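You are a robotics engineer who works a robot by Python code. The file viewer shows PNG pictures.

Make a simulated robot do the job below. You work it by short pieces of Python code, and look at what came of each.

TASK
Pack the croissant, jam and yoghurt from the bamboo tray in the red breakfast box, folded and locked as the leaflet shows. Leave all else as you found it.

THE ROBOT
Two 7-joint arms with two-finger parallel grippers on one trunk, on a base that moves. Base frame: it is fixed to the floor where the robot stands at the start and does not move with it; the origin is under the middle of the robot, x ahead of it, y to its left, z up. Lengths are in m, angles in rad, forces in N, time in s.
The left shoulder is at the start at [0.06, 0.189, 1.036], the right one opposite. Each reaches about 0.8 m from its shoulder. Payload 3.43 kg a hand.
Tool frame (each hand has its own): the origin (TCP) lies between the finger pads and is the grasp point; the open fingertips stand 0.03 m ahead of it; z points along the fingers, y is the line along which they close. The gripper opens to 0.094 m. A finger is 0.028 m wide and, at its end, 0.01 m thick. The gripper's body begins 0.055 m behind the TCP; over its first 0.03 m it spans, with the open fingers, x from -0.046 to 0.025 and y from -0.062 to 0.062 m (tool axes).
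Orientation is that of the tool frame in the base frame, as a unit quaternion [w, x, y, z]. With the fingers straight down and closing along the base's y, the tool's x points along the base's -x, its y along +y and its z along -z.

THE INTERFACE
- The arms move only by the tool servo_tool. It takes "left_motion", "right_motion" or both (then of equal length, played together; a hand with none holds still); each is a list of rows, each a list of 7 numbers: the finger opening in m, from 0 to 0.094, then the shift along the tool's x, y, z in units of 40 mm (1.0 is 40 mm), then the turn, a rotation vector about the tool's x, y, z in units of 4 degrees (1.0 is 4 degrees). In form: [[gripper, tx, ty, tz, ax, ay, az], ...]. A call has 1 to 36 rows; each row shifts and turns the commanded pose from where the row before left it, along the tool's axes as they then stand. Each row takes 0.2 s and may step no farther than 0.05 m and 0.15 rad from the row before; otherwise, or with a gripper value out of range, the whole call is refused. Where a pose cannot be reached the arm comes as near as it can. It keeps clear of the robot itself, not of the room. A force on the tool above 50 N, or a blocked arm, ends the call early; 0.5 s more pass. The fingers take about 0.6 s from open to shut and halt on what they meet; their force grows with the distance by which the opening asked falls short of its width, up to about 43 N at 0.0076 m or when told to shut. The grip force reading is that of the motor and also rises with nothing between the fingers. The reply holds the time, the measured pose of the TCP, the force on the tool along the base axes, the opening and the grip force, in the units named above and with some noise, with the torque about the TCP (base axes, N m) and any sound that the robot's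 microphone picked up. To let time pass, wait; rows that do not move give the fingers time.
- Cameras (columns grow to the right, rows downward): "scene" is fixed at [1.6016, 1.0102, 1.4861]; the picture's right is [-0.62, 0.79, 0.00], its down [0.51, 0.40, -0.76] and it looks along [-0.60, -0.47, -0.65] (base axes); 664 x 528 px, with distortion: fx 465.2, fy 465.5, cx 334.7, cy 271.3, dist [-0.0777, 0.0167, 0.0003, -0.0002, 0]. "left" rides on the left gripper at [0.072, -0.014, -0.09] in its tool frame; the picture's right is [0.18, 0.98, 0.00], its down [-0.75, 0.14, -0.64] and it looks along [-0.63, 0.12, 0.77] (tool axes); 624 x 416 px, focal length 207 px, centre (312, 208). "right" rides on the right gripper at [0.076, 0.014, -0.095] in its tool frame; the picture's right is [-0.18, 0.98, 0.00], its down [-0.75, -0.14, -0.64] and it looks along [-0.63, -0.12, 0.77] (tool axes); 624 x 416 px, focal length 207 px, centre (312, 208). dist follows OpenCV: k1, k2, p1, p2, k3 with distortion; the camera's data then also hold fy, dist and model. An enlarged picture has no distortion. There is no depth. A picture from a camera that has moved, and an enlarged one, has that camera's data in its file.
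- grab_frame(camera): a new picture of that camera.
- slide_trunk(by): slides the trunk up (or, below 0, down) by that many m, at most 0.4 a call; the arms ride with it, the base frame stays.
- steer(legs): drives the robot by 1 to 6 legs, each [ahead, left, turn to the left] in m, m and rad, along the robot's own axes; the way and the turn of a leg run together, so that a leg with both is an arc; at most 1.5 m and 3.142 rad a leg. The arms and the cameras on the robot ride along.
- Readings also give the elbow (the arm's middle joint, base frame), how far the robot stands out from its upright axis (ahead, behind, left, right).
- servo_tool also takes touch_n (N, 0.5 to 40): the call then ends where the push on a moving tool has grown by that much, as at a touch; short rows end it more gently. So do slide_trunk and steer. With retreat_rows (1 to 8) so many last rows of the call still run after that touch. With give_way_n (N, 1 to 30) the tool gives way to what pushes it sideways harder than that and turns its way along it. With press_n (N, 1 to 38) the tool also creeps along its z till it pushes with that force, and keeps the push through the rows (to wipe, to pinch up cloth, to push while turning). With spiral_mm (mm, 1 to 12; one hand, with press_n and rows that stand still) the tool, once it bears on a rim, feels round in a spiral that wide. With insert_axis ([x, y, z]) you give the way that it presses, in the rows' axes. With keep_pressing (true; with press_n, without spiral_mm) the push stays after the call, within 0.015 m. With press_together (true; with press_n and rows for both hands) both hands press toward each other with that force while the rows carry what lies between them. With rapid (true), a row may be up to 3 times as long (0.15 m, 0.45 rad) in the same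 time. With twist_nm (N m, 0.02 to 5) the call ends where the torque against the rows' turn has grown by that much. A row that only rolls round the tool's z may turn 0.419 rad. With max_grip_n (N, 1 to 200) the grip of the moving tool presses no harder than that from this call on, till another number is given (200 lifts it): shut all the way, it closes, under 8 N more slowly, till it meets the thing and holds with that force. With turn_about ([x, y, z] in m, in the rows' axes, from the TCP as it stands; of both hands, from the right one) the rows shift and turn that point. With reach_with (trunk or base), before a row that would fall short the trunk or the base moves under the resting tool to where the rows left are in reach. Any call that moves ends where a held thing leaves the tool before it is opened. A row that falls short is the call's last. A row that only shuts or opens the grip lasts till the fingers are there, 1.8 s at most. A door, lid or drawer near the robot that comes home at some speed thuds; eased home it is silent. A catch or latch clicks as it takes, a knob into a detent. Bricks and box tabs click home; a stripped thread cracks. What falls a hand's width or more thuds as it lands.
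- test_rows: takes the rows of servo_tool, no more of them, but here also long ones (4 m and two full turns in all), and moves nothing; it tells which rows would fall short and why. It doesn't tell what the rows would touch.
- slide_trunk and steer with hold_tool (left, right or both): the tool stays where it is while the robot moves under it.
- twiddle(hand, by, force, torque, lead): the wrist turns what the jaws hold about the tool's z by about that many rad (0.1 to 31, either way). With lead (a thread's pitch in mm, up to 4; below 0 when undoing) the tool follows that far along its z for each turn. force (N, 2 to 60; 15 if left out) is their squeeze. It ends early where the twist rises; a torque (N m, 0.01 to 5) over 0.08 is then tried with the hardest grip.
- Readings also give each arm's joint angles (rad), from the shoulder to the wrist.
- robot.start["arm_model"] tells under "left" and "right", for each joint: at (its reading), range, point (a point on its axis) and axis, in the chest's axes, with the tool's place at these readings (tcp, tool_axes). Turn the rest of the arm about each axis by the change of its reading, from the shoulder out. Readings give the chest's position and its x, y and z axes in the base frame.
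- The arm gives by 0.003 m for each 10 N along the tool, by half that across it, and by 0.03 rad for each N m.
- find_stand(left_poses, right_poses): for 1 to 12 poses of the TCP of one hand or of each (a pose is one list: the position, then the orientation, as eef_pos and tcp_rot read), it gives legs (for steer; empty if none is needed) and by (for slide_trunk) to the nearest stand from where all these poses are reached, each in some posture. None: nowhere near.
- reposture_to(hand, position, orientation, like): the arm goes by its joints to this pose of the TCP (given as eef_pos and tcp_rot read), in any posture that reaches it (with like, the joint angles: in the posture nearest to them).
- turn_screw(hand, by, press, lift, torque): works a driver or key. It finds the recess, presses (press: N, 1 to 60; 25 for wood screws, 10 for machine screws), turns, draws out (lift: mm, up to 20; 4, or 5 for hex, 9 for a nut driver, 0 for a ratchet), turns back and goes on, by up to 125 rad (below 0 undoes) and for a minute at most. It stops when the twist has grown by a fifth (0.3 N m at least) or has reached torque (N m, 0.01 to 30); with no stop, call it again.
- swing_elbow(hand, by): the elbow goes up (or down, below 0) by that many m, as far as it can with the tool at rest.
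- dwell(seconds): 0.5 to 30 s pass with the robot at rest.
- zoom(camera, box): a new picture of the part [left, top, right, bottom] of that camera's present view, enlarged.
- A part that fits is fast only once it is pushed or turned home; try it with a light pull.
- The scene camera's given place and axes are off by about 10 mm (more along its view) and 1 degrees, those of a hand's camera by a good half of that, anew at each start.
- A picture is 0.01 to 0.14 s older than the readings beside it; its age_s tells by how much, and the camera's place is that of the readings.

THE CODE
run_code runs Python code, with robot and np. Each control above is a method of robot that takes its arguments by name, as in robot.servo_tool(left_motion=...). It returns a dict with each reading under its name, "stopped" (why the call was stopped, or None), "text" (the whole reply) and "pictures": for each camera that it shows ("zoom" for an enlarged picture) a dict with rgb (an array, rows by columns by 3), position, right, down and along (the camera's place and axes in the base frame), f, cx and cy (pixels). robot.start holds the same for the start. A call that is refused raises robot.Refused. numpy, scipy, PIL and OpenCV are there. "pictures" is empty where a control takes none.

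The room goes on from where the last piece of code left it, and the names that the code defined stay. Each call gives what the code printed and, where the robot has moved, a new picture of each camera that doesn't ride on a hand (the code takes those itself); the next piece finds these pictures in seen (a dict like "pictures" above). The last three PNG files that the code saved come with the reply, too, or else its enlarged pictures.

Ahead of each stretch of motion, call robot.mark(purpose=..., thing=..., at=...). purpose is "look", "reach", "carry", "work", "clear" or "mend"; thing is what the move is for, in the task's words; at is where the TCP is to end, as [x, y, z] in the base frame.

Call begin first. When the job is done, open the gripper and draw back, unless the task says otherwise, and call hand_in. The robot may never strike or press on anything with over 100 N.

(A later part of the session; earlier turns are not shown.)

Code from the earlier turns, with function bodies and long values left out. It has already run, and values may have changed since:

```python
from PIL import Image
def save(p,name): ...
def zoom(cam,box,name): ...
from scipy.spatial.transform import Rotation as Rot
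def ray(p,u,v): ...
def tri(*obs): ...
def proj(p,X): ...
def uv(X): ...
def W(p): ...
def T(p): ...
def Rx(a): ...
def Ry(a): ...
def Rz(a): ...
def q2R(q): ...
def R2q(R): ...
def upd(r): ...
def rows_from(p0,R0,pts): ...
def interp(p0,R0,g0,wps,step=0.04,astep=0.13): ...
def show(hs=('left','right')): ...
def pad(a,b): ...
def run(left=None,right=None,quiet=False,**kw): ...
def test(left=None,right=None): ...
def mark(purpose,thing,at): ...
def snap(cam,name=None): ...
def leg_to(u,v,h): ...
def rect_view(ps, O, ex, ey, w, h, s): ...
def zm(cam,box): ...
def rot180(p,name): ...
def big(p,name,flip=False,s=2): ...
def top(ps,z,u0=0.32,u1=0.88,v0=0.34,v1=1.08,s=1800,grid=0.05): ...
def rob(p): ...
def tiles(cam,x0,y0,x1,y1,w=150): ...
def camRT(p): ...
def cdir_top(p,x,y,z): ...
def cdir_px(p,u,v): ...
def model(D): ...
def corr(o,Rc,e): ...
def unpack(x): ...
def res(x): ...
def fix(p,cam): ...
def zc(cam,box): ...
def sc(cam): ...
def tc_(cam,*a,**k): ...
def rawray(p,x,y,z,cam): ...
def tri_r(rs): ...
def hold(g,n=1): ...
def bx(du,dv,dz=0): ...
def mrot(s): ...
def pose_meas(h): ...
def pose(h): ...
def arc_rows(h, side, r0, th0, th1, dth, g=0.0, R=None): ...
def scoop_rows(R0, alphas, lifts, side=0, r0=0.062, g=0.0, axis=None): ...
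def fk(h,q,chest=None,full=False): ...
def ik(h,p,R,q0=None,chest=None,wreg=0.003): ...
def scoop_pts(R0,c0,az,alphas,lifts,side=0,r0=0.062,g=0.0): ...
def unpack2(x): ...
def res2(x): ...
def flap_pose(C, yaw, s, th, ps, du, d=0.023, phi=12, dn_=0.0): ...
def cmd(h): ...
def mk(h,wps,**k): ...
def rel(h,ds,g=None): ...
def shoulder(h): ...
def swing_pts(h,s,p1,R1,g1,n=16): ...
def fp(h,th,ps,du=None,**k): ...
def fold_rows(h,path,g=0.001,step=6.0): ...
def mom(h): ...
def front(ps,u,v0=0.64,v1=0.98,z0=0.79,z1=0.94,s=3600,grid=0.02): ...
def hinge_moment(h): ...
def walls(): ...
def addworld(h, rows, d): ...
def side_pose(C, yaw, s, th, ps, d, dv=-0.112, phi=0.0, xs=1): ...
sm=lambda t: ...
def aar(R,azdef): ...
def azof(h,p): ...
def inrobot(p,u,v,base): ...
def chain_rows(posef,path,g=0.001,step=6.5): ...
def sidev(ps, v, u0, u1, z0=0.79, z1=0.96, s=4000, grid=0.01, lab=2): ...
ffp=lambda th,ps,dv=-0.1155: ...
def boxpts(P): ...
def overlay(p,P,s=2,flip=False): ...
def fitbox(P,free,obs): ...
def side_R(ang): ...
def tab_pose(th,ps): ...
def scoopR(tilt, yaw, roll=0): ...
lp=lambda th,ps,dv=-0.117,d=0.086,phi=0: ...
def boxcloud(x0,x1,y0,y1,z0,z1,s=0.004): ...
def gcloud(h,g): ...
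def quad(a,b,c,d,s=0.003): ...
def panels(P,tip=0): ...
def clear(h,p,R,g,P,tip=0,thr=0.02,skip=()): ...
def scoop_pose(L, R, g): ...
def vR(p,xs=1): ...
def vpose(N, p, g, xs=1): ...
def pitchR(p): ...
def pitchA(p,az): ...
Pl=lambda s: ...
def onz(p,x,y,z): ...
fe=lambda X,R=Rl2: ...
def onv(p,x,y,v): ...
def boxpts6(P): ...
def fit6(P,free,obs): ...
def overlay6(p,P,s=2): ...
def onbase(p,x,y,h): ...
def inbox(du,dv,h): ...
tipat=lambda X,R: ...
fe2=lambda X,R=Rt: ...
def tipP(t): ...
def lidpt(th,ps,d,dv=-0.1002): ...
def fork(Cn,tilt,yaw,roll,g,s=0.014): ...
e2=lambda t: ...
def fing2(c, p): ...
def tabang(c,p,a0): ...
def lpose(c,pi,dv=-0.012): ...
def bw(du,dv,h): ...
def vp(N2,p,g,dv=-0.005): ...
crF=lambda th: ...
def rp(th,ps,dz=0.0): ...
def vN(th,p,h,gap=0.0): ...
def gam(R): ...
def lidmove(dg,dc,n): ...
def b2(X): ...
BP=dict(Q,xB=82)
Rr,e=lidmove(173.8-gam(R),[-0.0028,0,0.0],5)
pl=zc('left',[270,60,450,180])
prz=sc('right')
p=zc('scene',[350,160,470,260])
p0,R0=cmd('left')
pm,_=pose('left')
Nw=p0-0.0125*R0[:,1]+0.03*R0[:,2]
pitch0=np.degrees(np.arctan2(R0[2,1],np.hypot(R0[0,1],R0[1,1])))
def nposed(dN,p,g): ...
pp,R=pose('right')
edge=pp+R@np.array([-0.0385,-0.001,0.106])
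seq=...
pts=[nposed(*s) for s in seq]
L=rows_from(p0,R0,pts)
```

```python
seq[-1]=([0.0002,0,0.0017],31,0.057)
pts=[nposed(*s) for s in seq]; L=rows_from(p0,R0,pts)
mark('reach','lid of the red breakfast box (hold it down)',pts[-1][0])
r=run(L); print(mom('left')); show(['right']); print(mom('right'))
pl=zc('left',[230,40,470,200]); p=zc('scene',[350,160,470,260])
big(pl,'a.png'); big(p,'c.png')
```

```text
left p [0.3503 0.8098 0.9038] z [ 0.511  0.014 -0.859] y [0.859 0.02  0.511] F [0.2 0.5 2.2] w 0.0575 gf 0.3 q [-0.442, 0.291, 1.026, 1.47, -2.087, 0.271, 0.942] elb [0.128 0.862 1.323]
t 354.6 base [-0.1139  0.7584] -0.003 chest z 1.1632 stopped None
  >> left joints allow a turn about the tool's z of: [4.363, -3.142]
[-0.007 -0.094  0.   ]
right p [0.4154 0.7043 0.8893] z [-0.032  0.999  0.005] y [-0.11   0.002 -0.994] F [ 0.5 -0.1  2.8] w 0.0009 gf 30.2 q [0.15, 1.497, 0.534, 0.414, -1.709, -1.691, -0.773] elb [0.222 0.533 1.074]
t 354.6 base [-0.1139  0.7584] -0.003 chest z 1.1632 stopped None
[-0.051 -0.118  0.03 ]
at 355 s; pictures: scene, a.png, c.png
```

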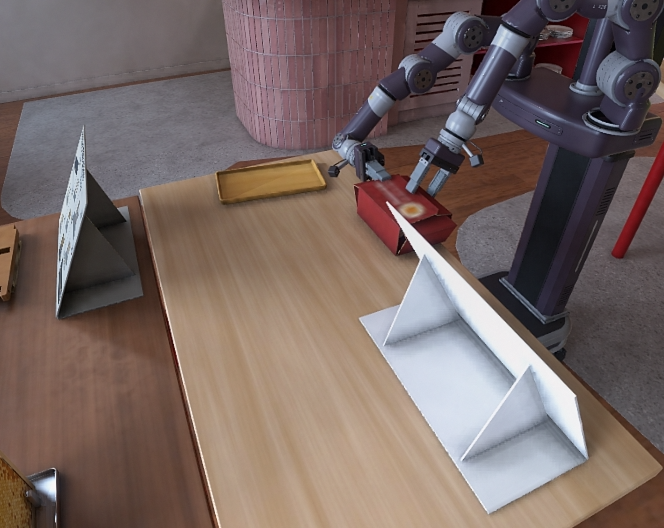

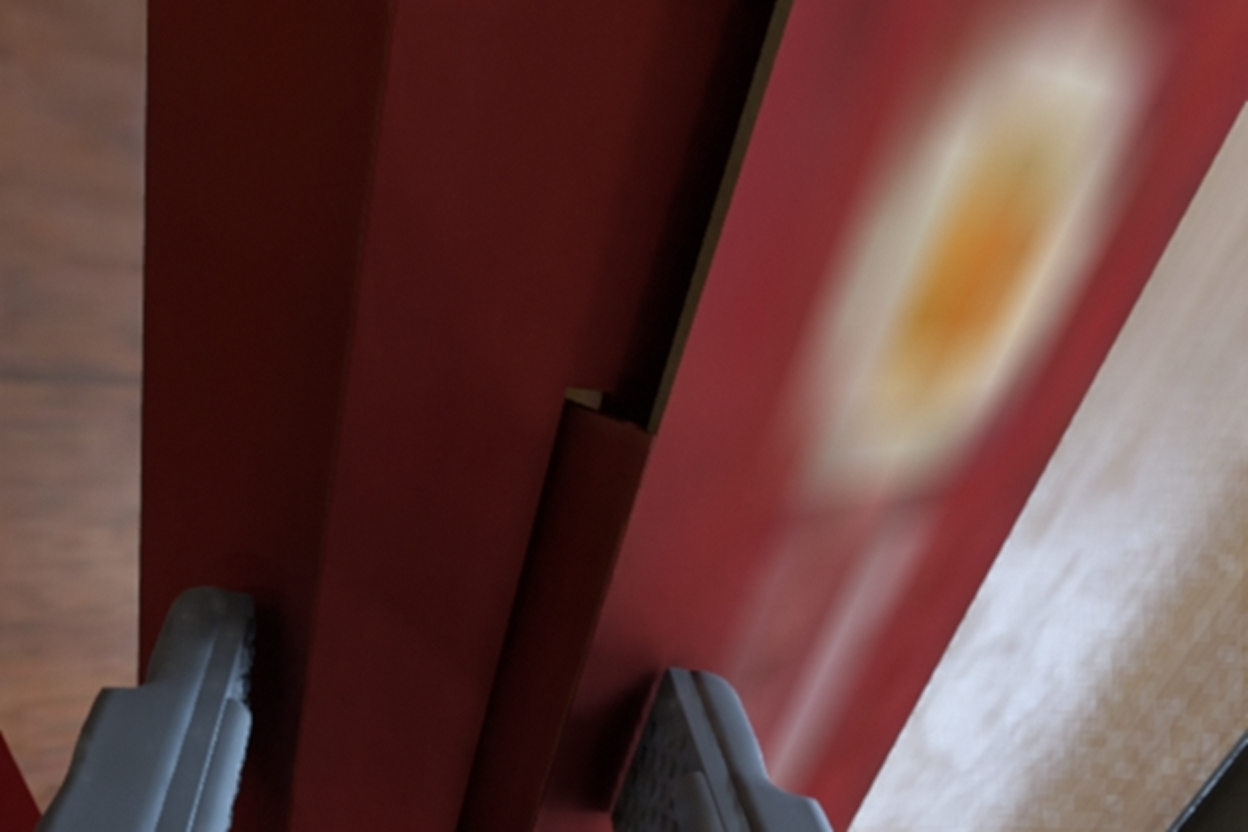

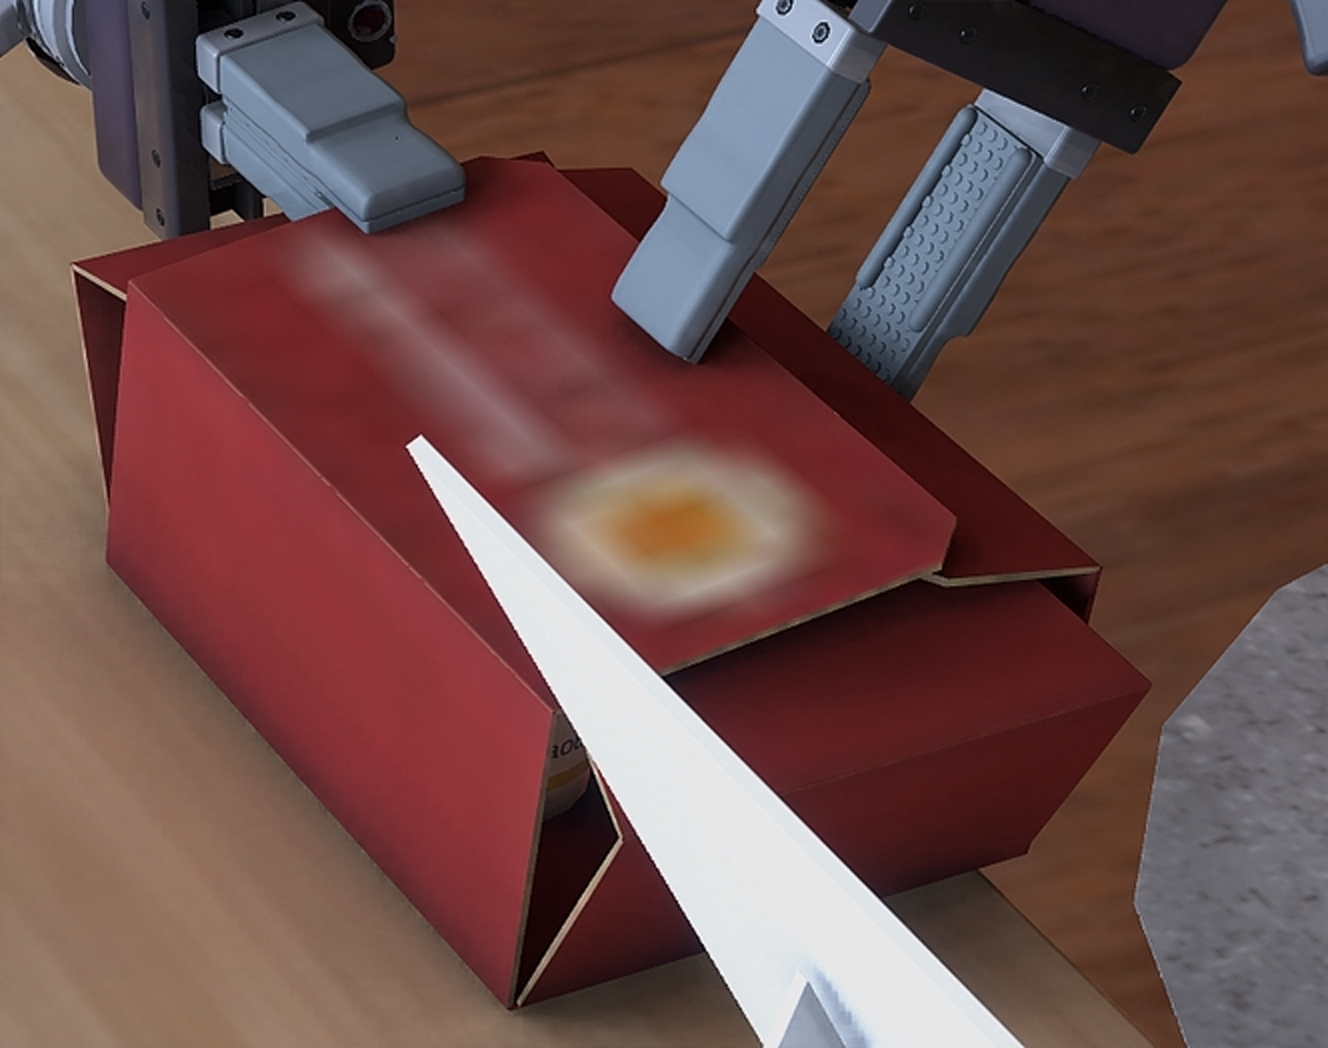

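```python
pp,R=cmd('right'); zz=R[:,2]; up=np.array([0,0,1.])
pts=[(pp+up*0.0012,R,0.005),(pp+up*0.002-zz*0.007,R,0.005),(pp+up*0.002-zz*0.016,R,0.005),(pp+up*0.003-zz*0.026,R,0.005),(pp+up*0.004-zz*0.037,R,0.005),(pp+up*0.004-zz*0.048,R,0.004),(pp+up*0.003-zz*0.058,R,0.003),(pp-zz*0.063,R,0.002)]
Rr=rows_from(pp,R,pts)
L=hold(0.057,3)+rel('left',[[0,0,-x] for x in(0.002,0.004,0.006,0.008,0.0095)])
mark('work','lid of the red breakfast box (press the tab home)',pose('left')[0]-[0,0,0.0095])
r=run(L,Rr); print(mom('left'))
pl=zc('left',[230,40,470,200]); p=zc('scene',[350,160,470,260]); pr=sc('right')
big(pl,'a.png'); big(pr,'b.png'); big(p,'c.png')
```

```text
left p [0.3502 0.8102 0.8954] z [ 0.518  0.013 -0.855] y [0.855 0.02  0.519] F [-2.6 -0.2  6.7] w 0.0576 gf 0.4 q [-0.443, 0.293, 1.073, 1.426, -2.121, 0.279, 0.974] elb [0.129 0.862 1.313]
right p [0.4172 0.6416 0.8873] z [-0.031  1.     0.005] y [-0.111  0.001 -0.994] F [-0.1 -0.7 -0.3] w 0.0025 gf 0.1 q [0.276, 1.614, 0.403, 0.351, -1.792, -1.789, -0.71] elb [0.217 0.493 1.056]
t 356.6 base [-0.1139  0.7584] -0.003 chest z 1.1633 stopped None
  >> left joints allow a turn about the tool's z of: [4.363, -3.142]
  >> right joints allow a turn about the tool's z of: [3.84, -2.443]
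  >> heard: click, click
[ 0.02  -0.272 -0.03 ]
at 357 s; pictures: scene, a.png, b.png, c.png
```

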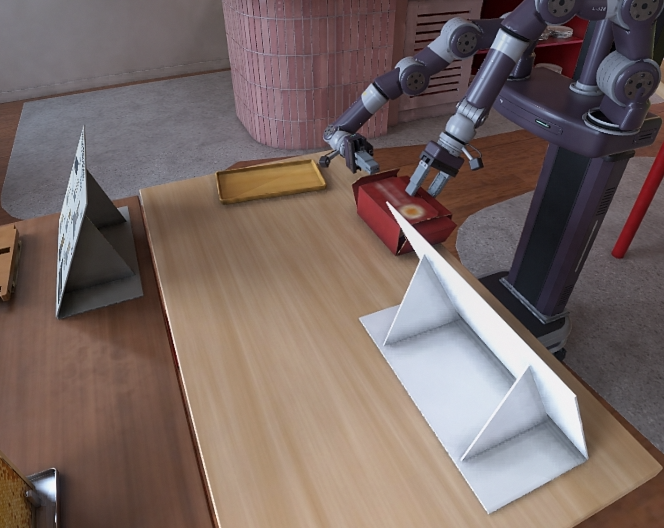

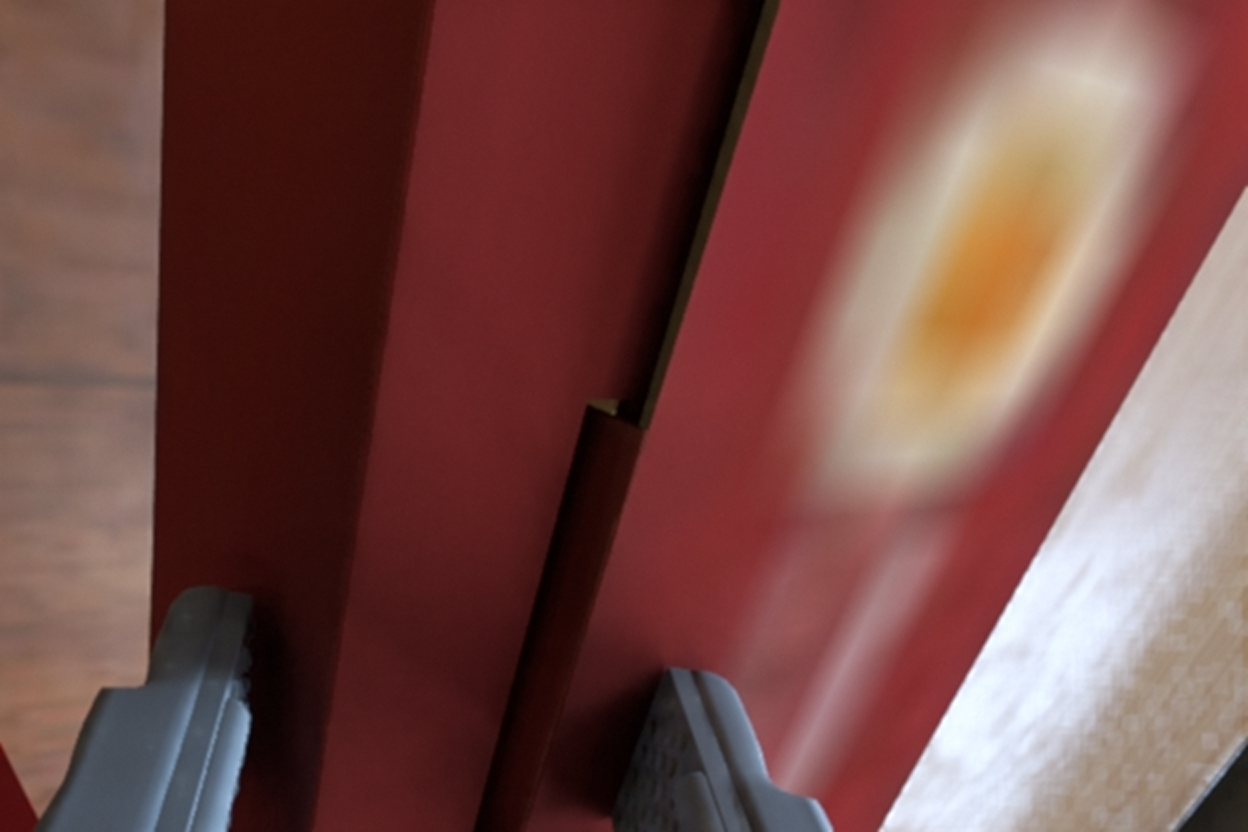

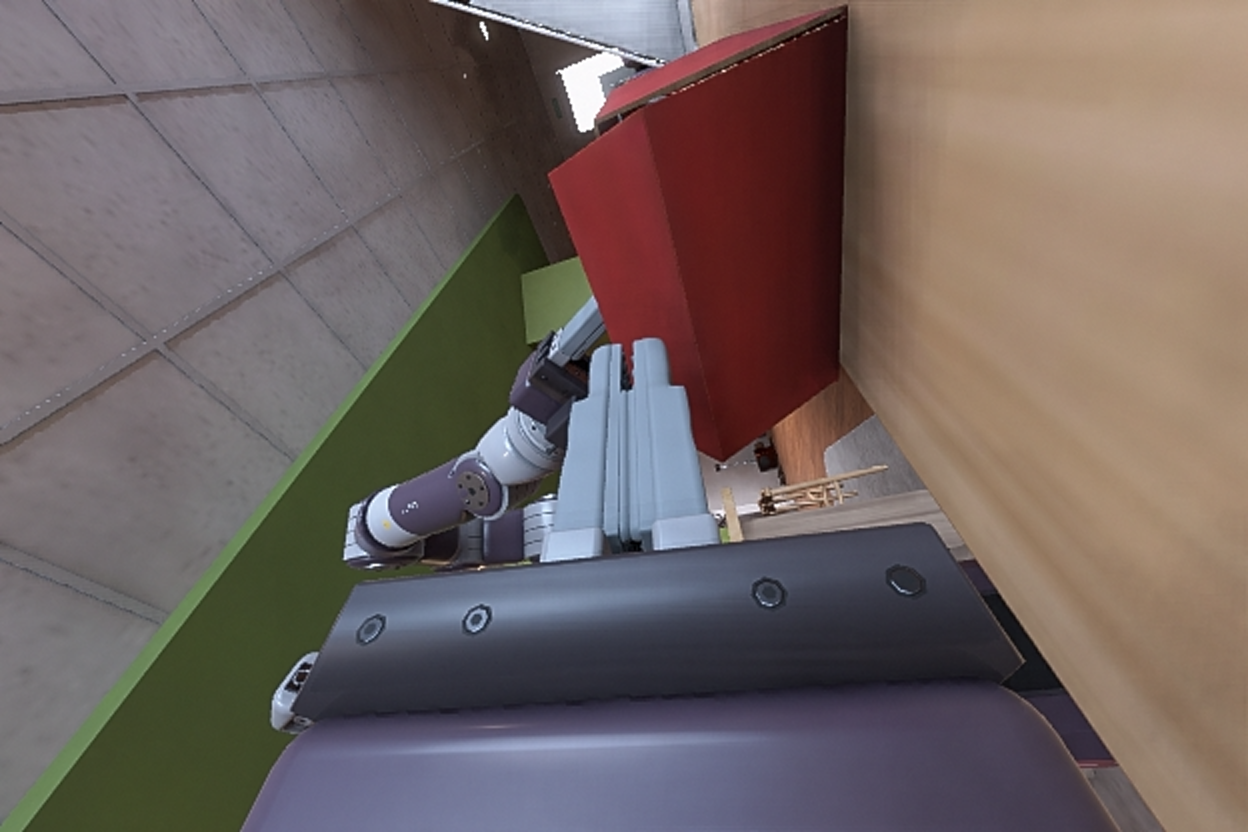

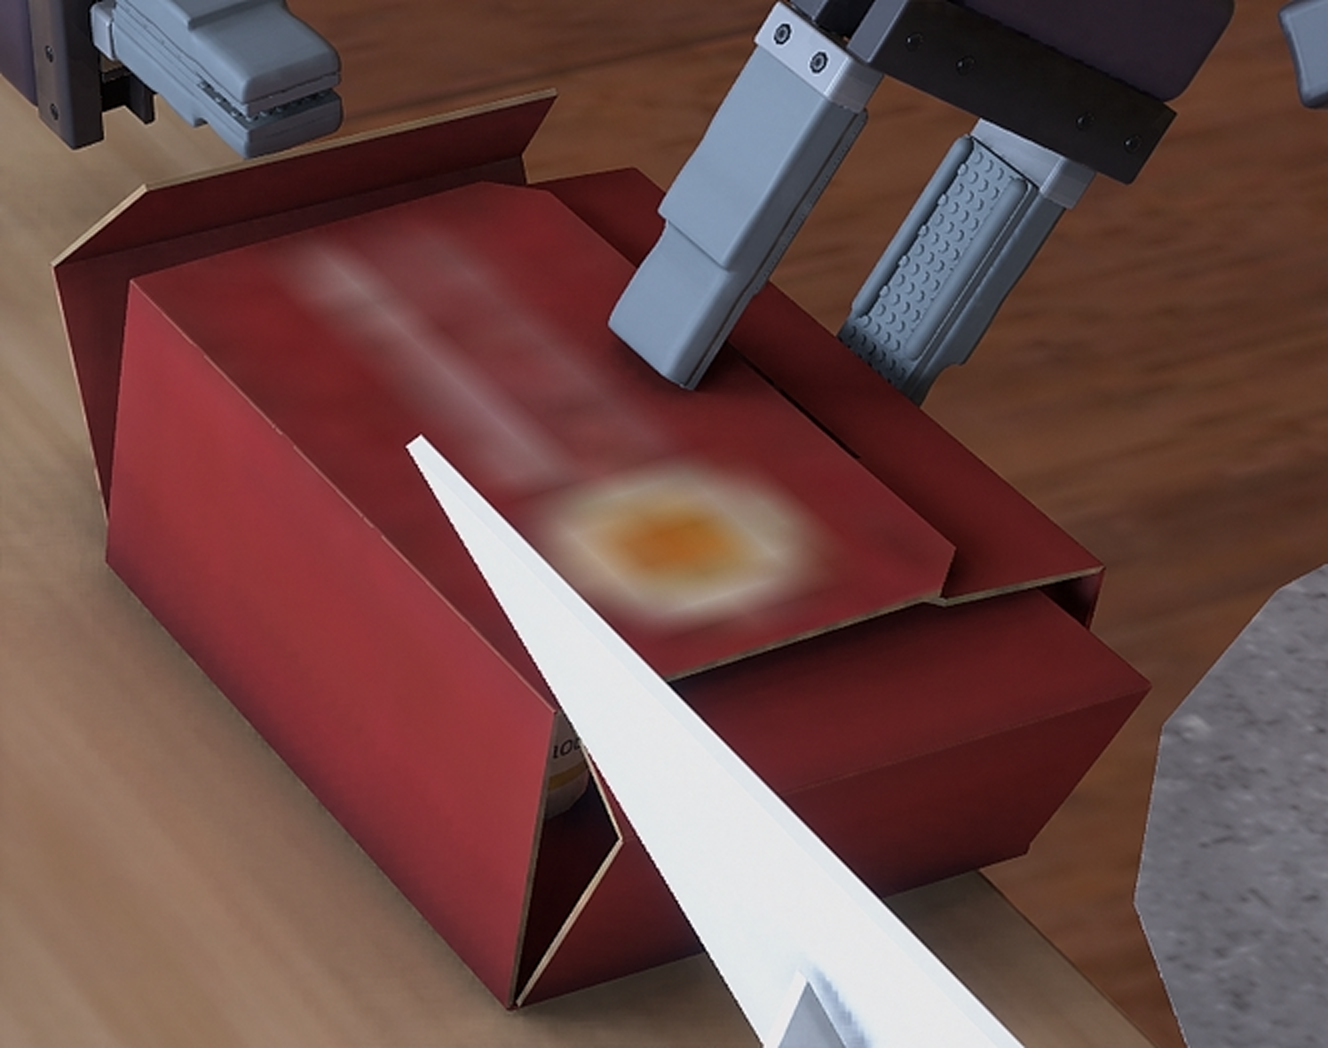

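```python
obs=[(p,2,{'BL':(515,1008),'BR':(106,562),'FL':(1029,853),'ffcL':(1103,568),'ffcR':(636,169),'ff1L':(942,601),'crBR':(53,265),'tipBR':(147,188),'tipFR':(556,92),'crFR':(522,157),'crFL':(1151,686),'crBL':(622,840),'lid1R':(483,183),'lid2R':(546,191),'lid2L':(956,548),'lid1L':(940,595),'lidcR':(132,281),'lidcL':(555,714)}),
     (pr,2,{'tipBR':(548,175),'crBR':(642,110),'crFR':(722,461),'FR':(838,379),'BR':(846,8)})]
Q=fitbox(dict(BP,tB=91,pB=88,tF=85,pF=92,tL=64,pL=103,tR=62,pR=72),['cu','cv','yaw','tB','pB','tF','pF','tL','tR','pR'],obs)
BP=dict(Q); M=boxpts(Q)
for k in('tipBR','tipFR','crBR','ffcR','ff1R','lid1R','lidcR','sl1L','sl2L','tabrL'): print(k,b2(M[k]))
Image.fromarray(overlay(p,Q)).save('c.png')
```

```text
{'cu': 0.4171, 'cv': 0.8201, 'yaw': 1.4232, 'tL': 65.2378, 'pL': 103, 'tR': 57.5923, 'pR': 72.532, 'tF': 85.2241, 'pF': 90.0524, 'tB': 91.2631, 'pB': 86.3106, 'xB': 82} rms mm 0.39
tipBR [ 0.0582 -0.1117  0.0977]
tipFR [-0.0582 -0.1117  0.0977]
crBR [ 0.0678 -0.1405  0.0635]
ffcR [-0.0759 -0.1002  0.0778]
ff1R [-0.0321 -0.1002  0.0814]
lid1R [-0.0312 -0.1002  0.0843]
lidcR [ 0.0676 -0.1002  0.0801]
sl1L [-0.0496  0.0416  0.08  ]
sl2L [-0.044   0.0416  0.0804]
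tabrL [-0.0429  0.0401  0.0848]
at 357 s; pictures: c.png
```

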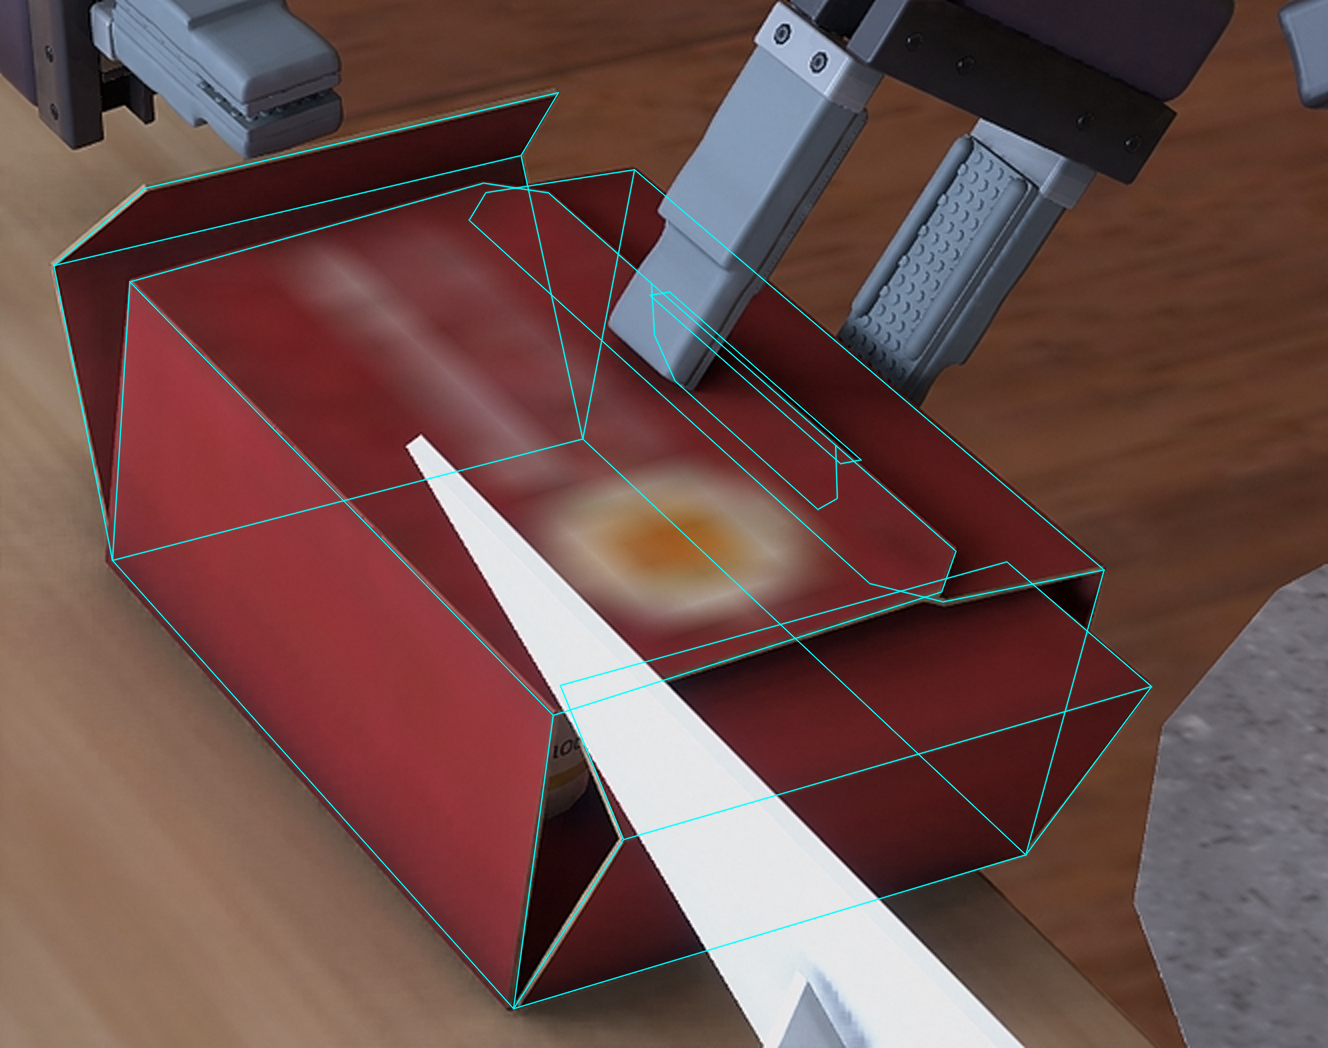

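```python
import inspect
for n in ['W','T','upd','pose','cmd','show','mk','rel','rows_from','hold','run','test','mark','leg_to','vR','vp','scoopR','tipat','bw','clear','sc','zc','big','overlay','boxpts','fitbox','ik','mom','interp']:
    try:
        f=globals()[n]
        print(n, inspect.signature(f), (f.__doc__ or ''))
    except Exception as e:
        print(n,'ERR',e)
print(BP)
p=zc('scene',[350,160,470,260])
pl=sc('left'); pr=sc('right')
```

```text
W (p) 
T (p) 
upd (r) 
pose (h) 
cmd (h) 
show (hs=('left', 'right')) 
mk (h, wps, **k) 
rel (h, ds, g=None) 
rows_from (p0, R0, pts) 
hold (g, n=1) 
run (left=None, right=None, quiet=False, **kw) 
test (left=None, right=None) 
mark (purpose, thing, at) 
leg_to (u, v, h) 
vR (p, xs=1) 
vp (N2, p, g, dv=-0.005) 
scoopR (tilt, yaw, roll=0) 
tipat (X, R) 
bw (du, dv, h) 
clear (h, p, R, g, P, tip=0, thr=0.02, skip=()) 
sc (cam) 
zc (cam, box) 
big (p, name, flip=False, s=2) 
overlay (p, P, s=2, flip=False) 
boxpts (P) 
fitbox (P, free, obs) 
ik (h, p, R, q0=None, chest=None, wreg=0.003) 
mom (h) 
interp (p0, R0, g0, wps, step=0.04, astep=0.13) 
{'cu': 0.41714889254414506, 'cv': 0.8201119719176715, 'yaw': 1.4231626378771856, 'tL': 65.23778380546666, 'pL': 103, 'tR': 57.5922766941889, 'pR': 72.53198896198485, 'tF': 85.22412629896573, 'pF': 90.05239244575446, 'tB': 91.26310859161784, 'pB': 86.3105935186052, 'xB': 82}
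at 357 s; pictures: 939_zoom.png
```

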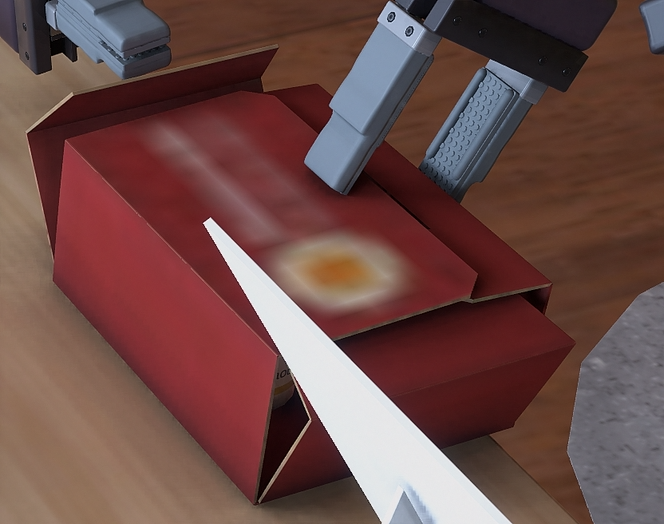

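```python
from PIL import Image
Image.fromarray(pl['rgb']).resize((1248,832),Image.LANCZOS).save('l.png')
Image.fromarray(pr['rgb']).resize((1248,832),Image.LANCZOS).save('r.png')
ps=sc('scene')
Image.fromarray(ps['rgb']).resize((1328,1056),Image.LANCZOS).save('s.png')
show()
print(pose('left'));print(pose('right'))
print(boxpts(BP))
```

```text
left p [0.3502 0.8102 0.8954] z [ 0.518  0.013 -0.855] y [0.855 0.02  0.519] F [-2.6 -0.2  6.7] w 0.0576 gf 0.4 q [-0.443, 0.293, 1.073, 1.426, -2.121, 0.279, 0.974] elb [0.129 0.862 1.313]
right p [0.4172 0.6416 0.8873] z [-0.031  1.     0.005] y [-0.111  0.001 -0.994] F [-0.1 -0.7 -0.3] w 0.0025 gf 0.1 q [0.276, 1.614, 0.403, 0.351, -1.792, -1.789, -0.71] elb [0.217 0.493 1.056]
t 356.6 base [-0.1139  0.7584] -0.003 chest z 1.1633 stopped None
(array([0.3502, 0.8102, 0.8954]), array([[-0.0238,  0.8548,  0.5184],
       [ 0.9997,  0.02  ,  0.013 ],
       [ 0.0007,  0.5186, -0.855 ]]))
(array([0.4172, 0.6416, 0.8873]), array([[ 0.9933, -0.1112, -0.0308],
       [ 0.0312,  0.0013,  0.9995],
       [-0.1111, -0.9938,  0.0048]]))
{'BL': array([0.484 , 0.922 , 0.8012]), 'crBL': array([0.4817, 0.9535, 0.8695]), 'tipBL': array([0.4732, 0.9095, 0.8786]), 'FL': array([0.3453, 0.9185, 0.8012]), 'crFL': array([0.346 , 0.9501, 0.8695]), 'tipFL': array([0.3568, 0.9066, 0.8786]), 'ffcL': array([0.3388, 0.9184, 0.879 ]), 'ff1L': array([0.3825, 0.9195, 0.8826]), 'ff2L': array([0.3945, 0.908 , 0.8836]), 'sl1L': array([0.3665, 0.8605, 0.8812]), 'sl2L': array([0.3722, 0.8606, 0.8816]), 'lidcL': array([0.4822, 0.9219, 0.8813]), 'lid1L': array([0.3834, 0.9195, 0.8855]), 'lid2L': array([0.372 , 0.9075, 0.886 ]), 'tabrL': array([0.3732, 0.8591, 0.886 ]), 'tabsL': array([0.3705, 0.8591, 0.8709]), 'tabtL': array([0.3691, 0.8504, 0.8624]), 'BR': array([0.489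 , 0.7217, 0.8012]), 'crBR': array([0.4885, 0.6813, 0.8647]), 'tipBR': array([0.4781, 0.7099, 0.8989]), 'FR': array([0.3503, 0.7182, 0.8012]), 'crFR': array([0.3528, 0.678 , 0.8647]), 'tipFR': array([0.3617, 0.707 , 0.8989]), 'ffcR': array([0.3438, 0.7181, 0.879 ]), 'ff1R': array([0.3875, 0.7192, 0.8826]), 'ff2R': array([0.3989, 0.7312, 0.8836]), 'sl1R': array([0.3686, 0.7773, 0.8812]), 'sl2R': array([0.3742, 0.7774, 0.8816]), 'lidcR': array([0.4872, 0.7216, 0.8813]), 'lid1R': array([0.3884, 0.7192, 0.8855]), 'lid2R': array([0.3764, 0.7306, 0.886 ]), 'tabrR': array([0.3752, 0.779 , 0.886 ]), 'tabsR': array([0.3725, 0.7789, 0.8709]), 'tabtR': array([0.3707, 0.7875, 0.8624])}
at 357 s; pictures: l.png, r.png, s.png
```

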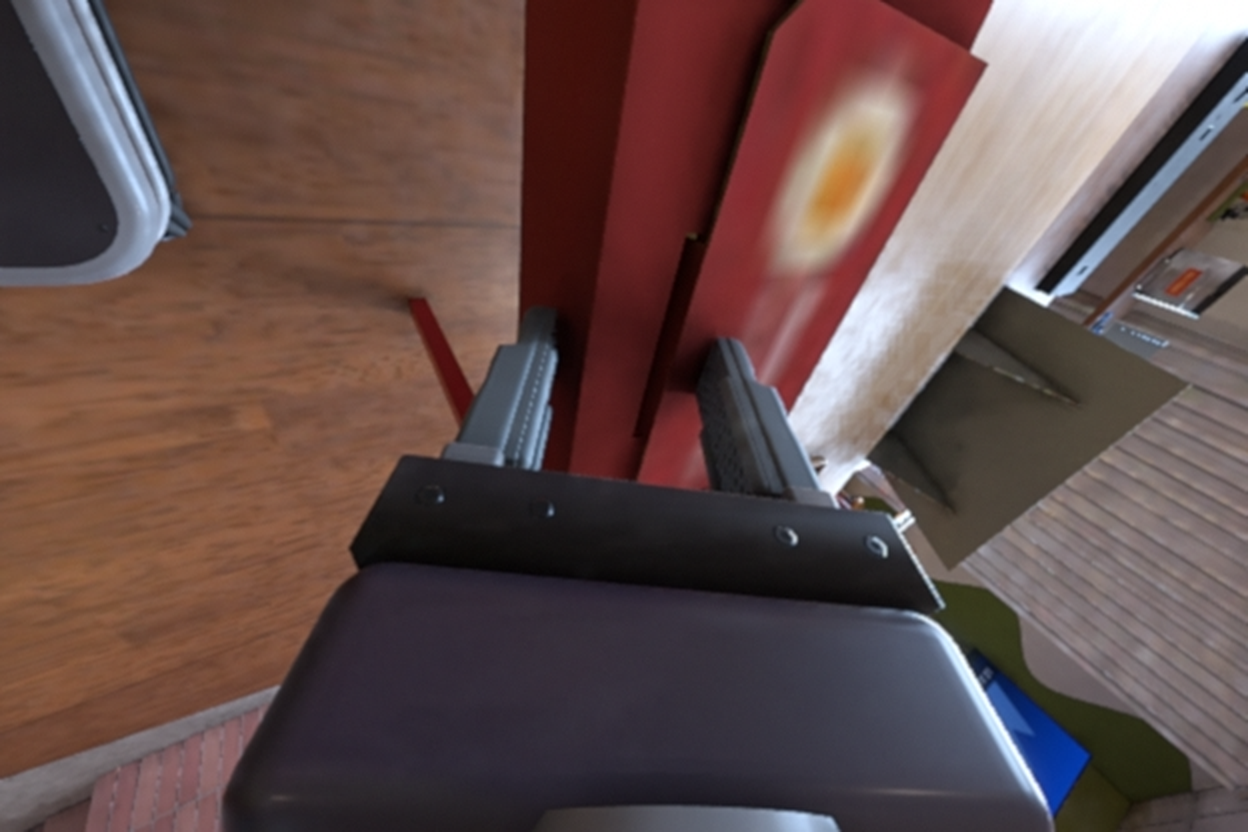

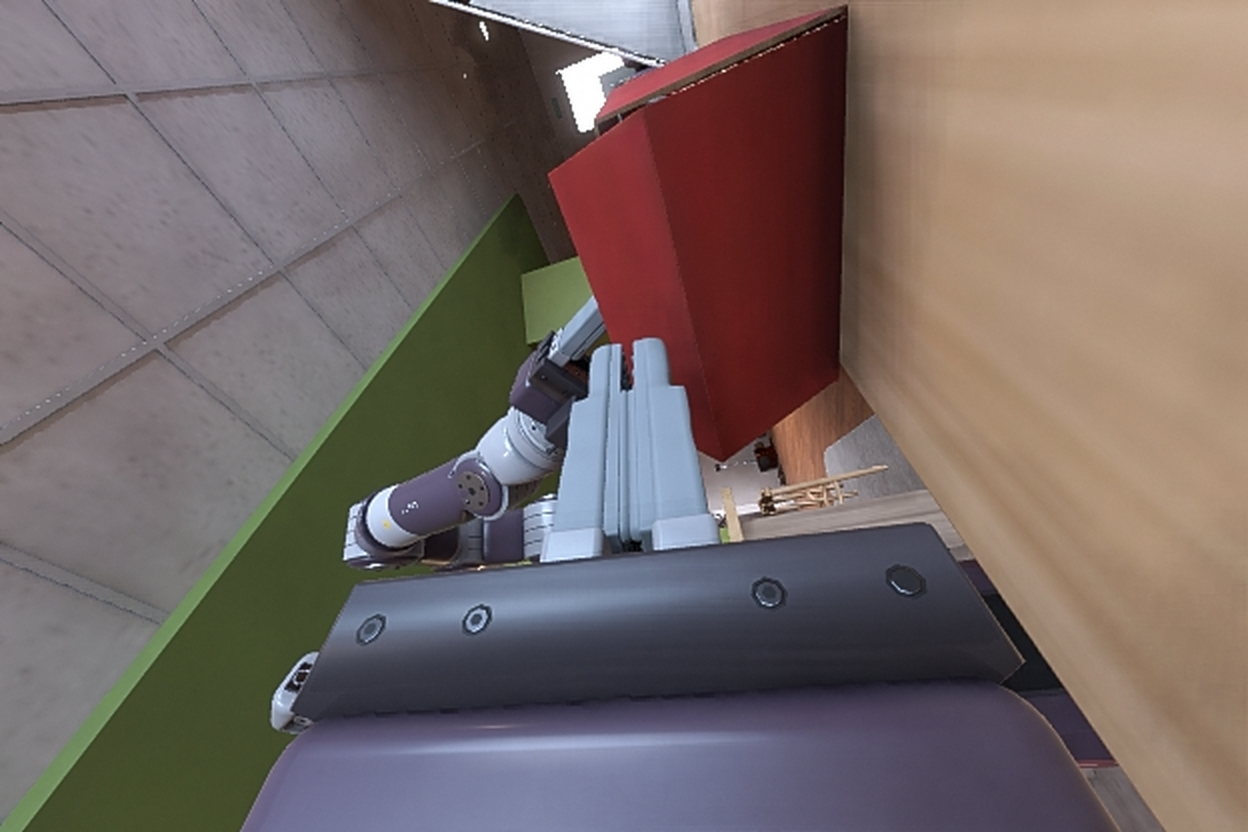

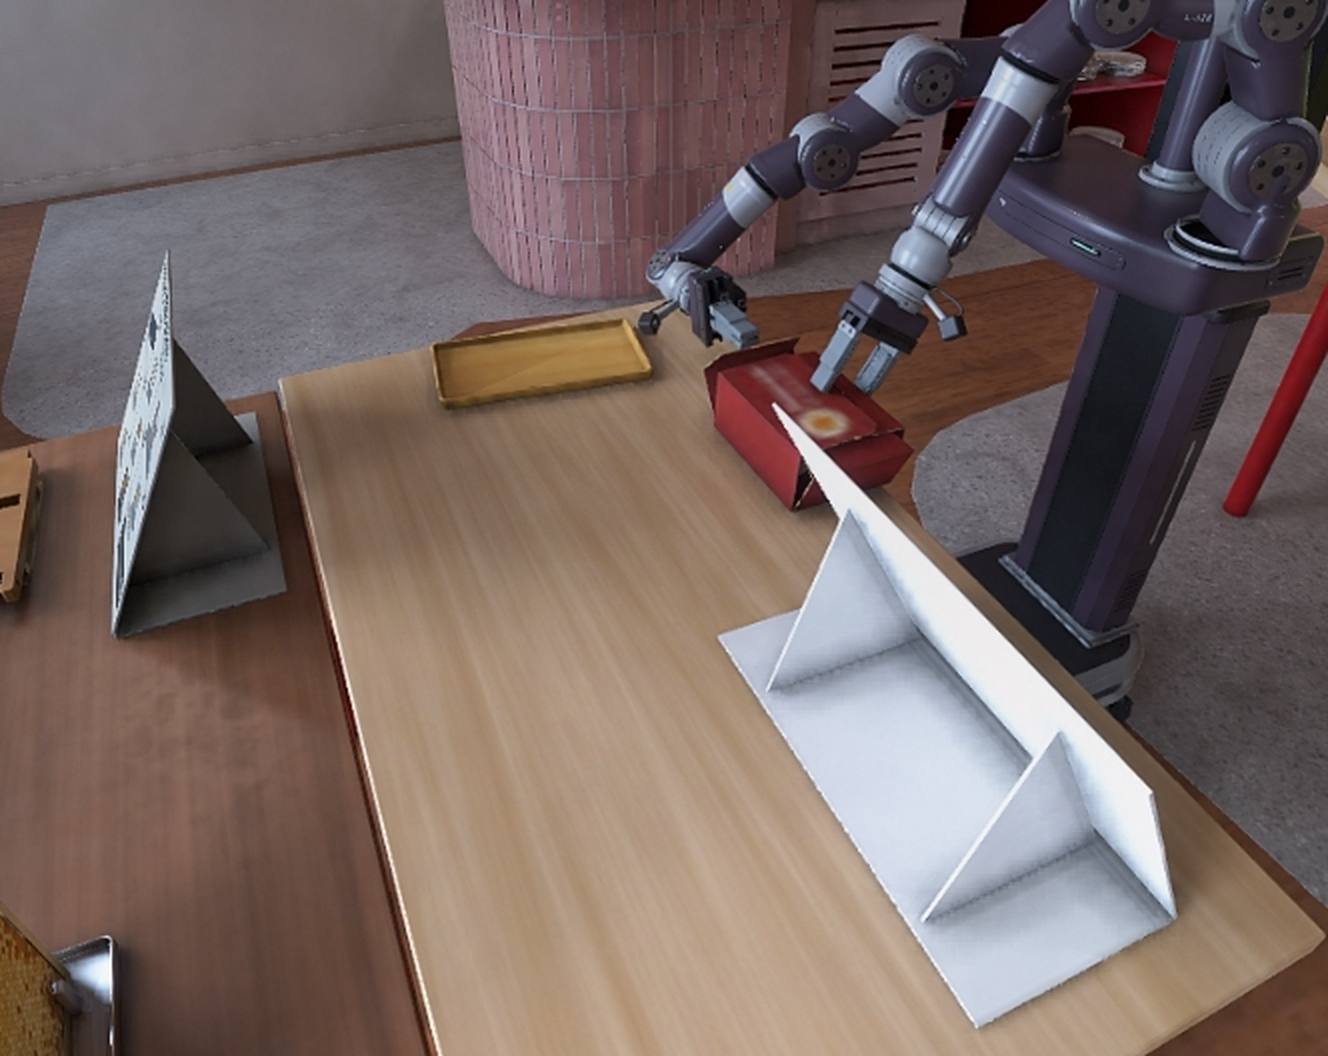

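```python
pL,RL=cmd('left')[:2]
print(cmd('left'))
z=RL[:,2]
mark('clear','red breakfast box lid',pL-0.03*z+np.array([0,0,0.02]))
rows=mk('left',[(pL-0.008*z,RL,0.057,0.003),(pL-0.03*z+np.array([0,0,0.02]),RL,0.057,0.012)])
print(len(rows)); print(test(left=rows))
r=run(left=rows)
p=zc('scene',[350,160,470,260])
pl=sc('left')
Image.fromarray(p['rgb']).resize((1328,1048),Image.LANCZOS).save('z.png')
Image.fromarray(pl['rgb']).resize((1248,832),Image.LANCZOS).save('l.png')
```

```text
(array([0.3511, 0.8103, 0.8934]), array([[-0.0238,  0.8548,  0.5184],
       [ 0.9997,  0.02  ,  0.013 ],
       [ 0.0007,  0.5186, -0.855 ]]))
7
every row is in reach
None
left p [0.3357 0.8106 0.9399] z [ 0.512  0.013 -0.859] y [0.859 0.021 0.512] F [-0.3  0.2 -0.8] w 0.0573 gf 0.1 q [-0.461, 0.192, 0.942, 1.632, -1.993, 0.267, 0.862] elb [0.11  0.868 1.356]
t 358.5 base [-0.1139  0.7584] -0.003 chest z 1.1627 stopped None
  >> left joints allow a turn about the tool's z of: [4.363, -3.316]
at 358 s; pictures: scene, z.png, l.png
```

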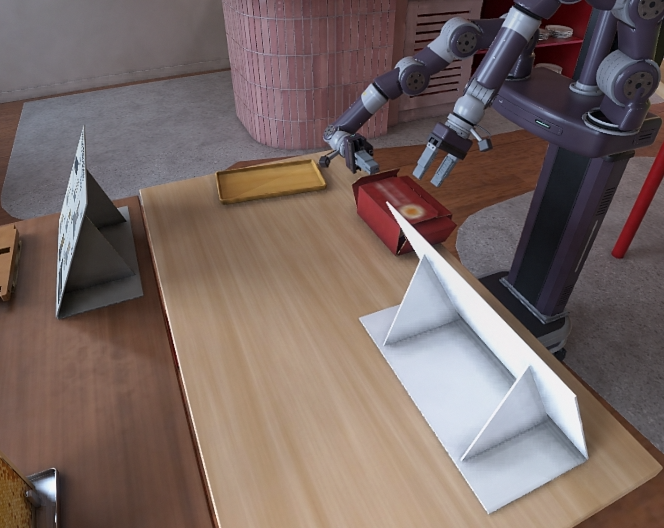

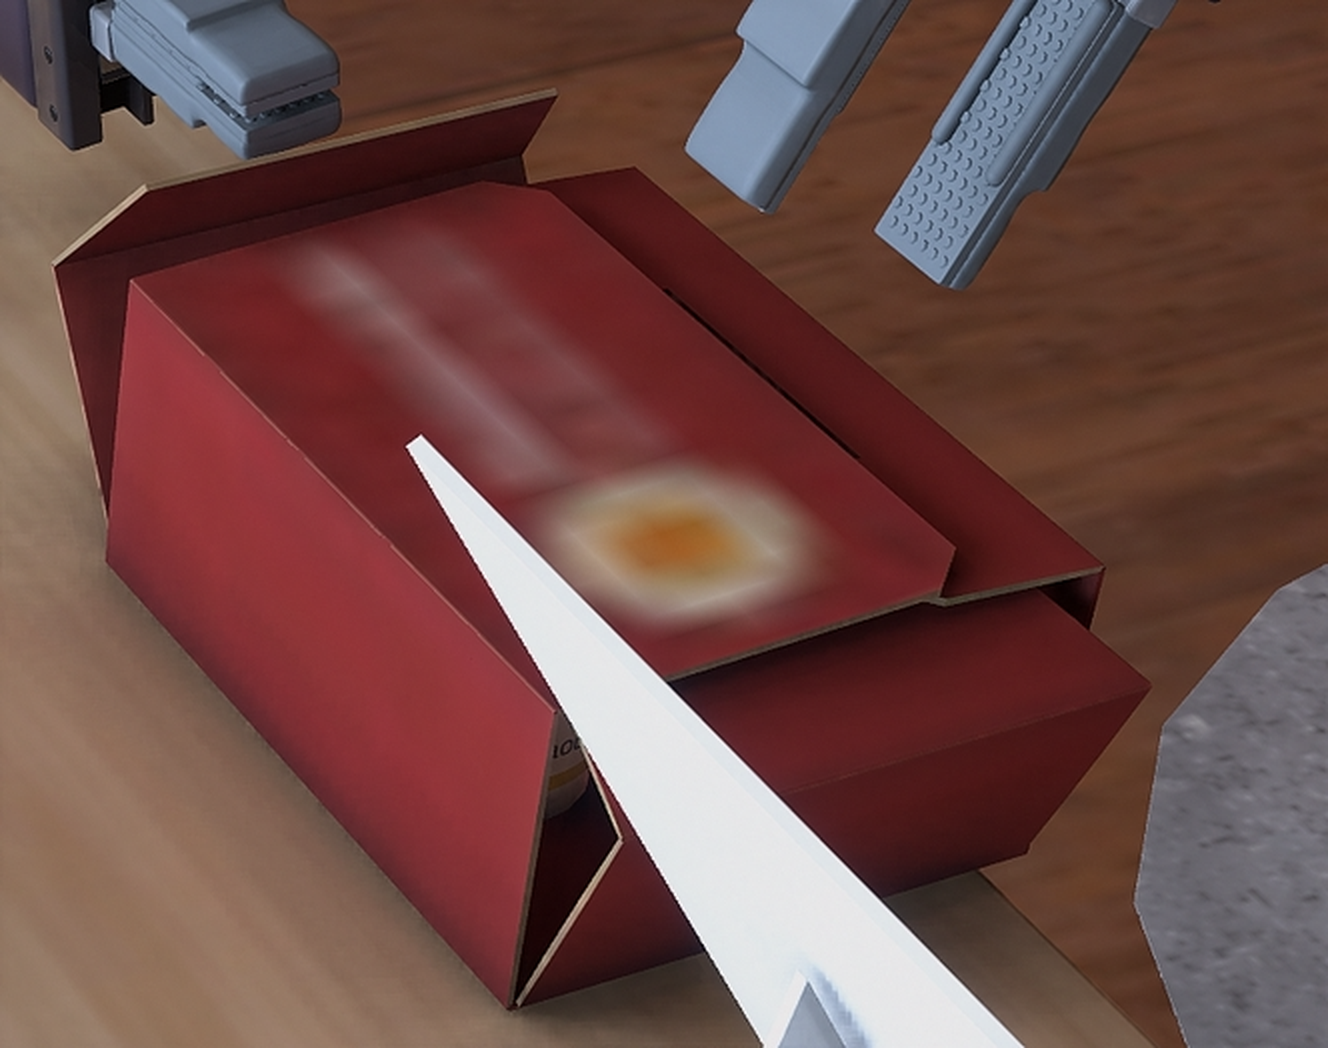

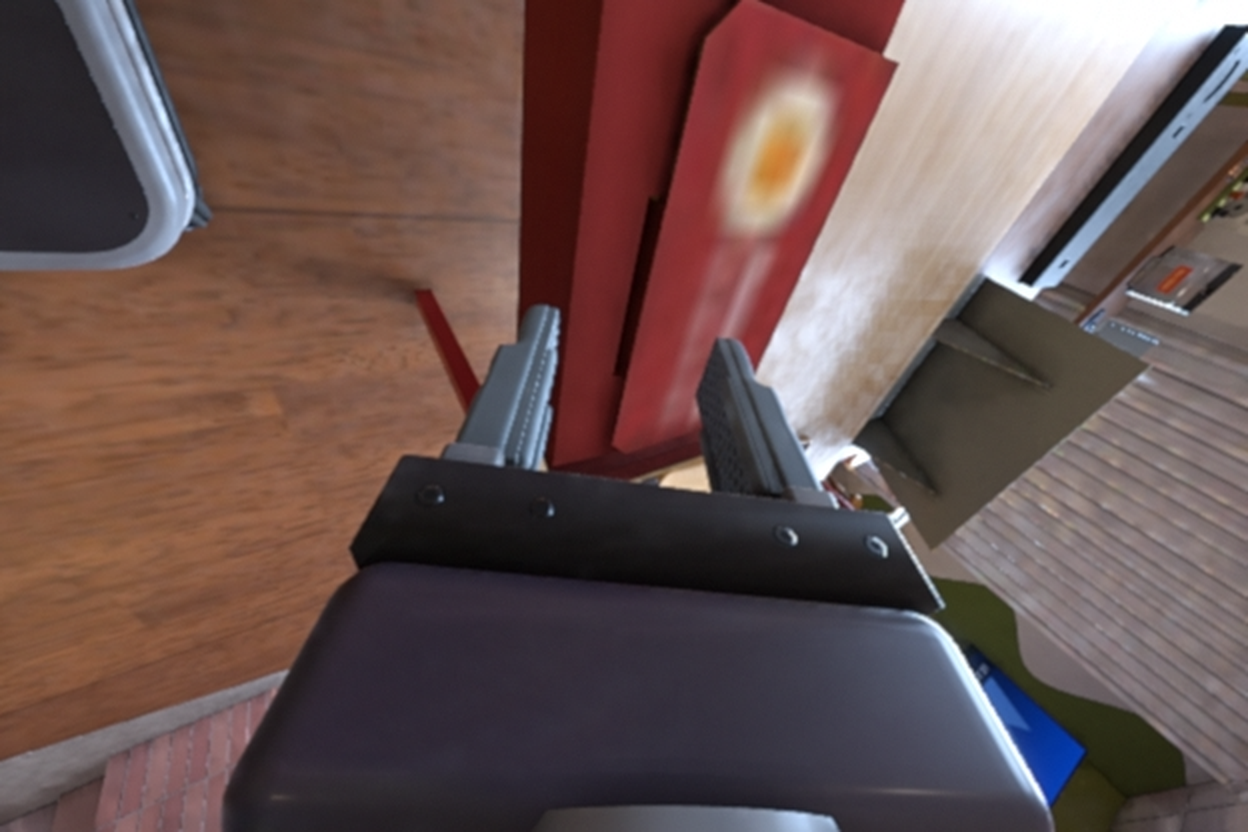

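```python
pr=sc('right')
obs=[(p,2,{'lidcR':(131,281),'lidcL':(555,712),'BR':(107,560),'BL':(515,1005),'crBR':(55,264),'tipBR':(147,187),'tipFR':(556,92),'crFR':(523,155),'ffcR':(637,168),'ffcL':(1103,569),'crFL':(1150,686),'FL':(1028,853),'crBL':(621,839),'lid2L':(956,548),'lid1L':(941,590),'lid2R':(550,193),'lid1R':(487,182)})]
res=fitbox(BP,['cu','cv','yaw','tL','tR','pR','tF','pF','tB','pB'],obs)
print(res)
```

```text
{'cu': 0.4172, 'cv': 0.8197, 'yaw': 1.4113, 'tL': 65.1627, 'pL': 103, 'tR': 58.2045, 'pR': 72.0206, 'tF': 84.8181, 'pF': -8403.3149, 'tB': 91.7446, 'pB': 85.899, 'xB': 82} rms mm 0.31
{'cu': 0.41721468044503945, 'cv': 0.8197420075757783, 'yaw': 1.411312254165067, 'tL': 65.16272772952004, 'pL': 103, 'tR': 58.20451543236187, 'pR': 72.02055263281609, 'tF': 84.81811162496224, 'pF': -8403.314897948161, 'tB': 91.74456401790042, 'pB': 85.89900223139936, 'xB': 82}
at 358 s; pictures: none, as the robot has not moved
```

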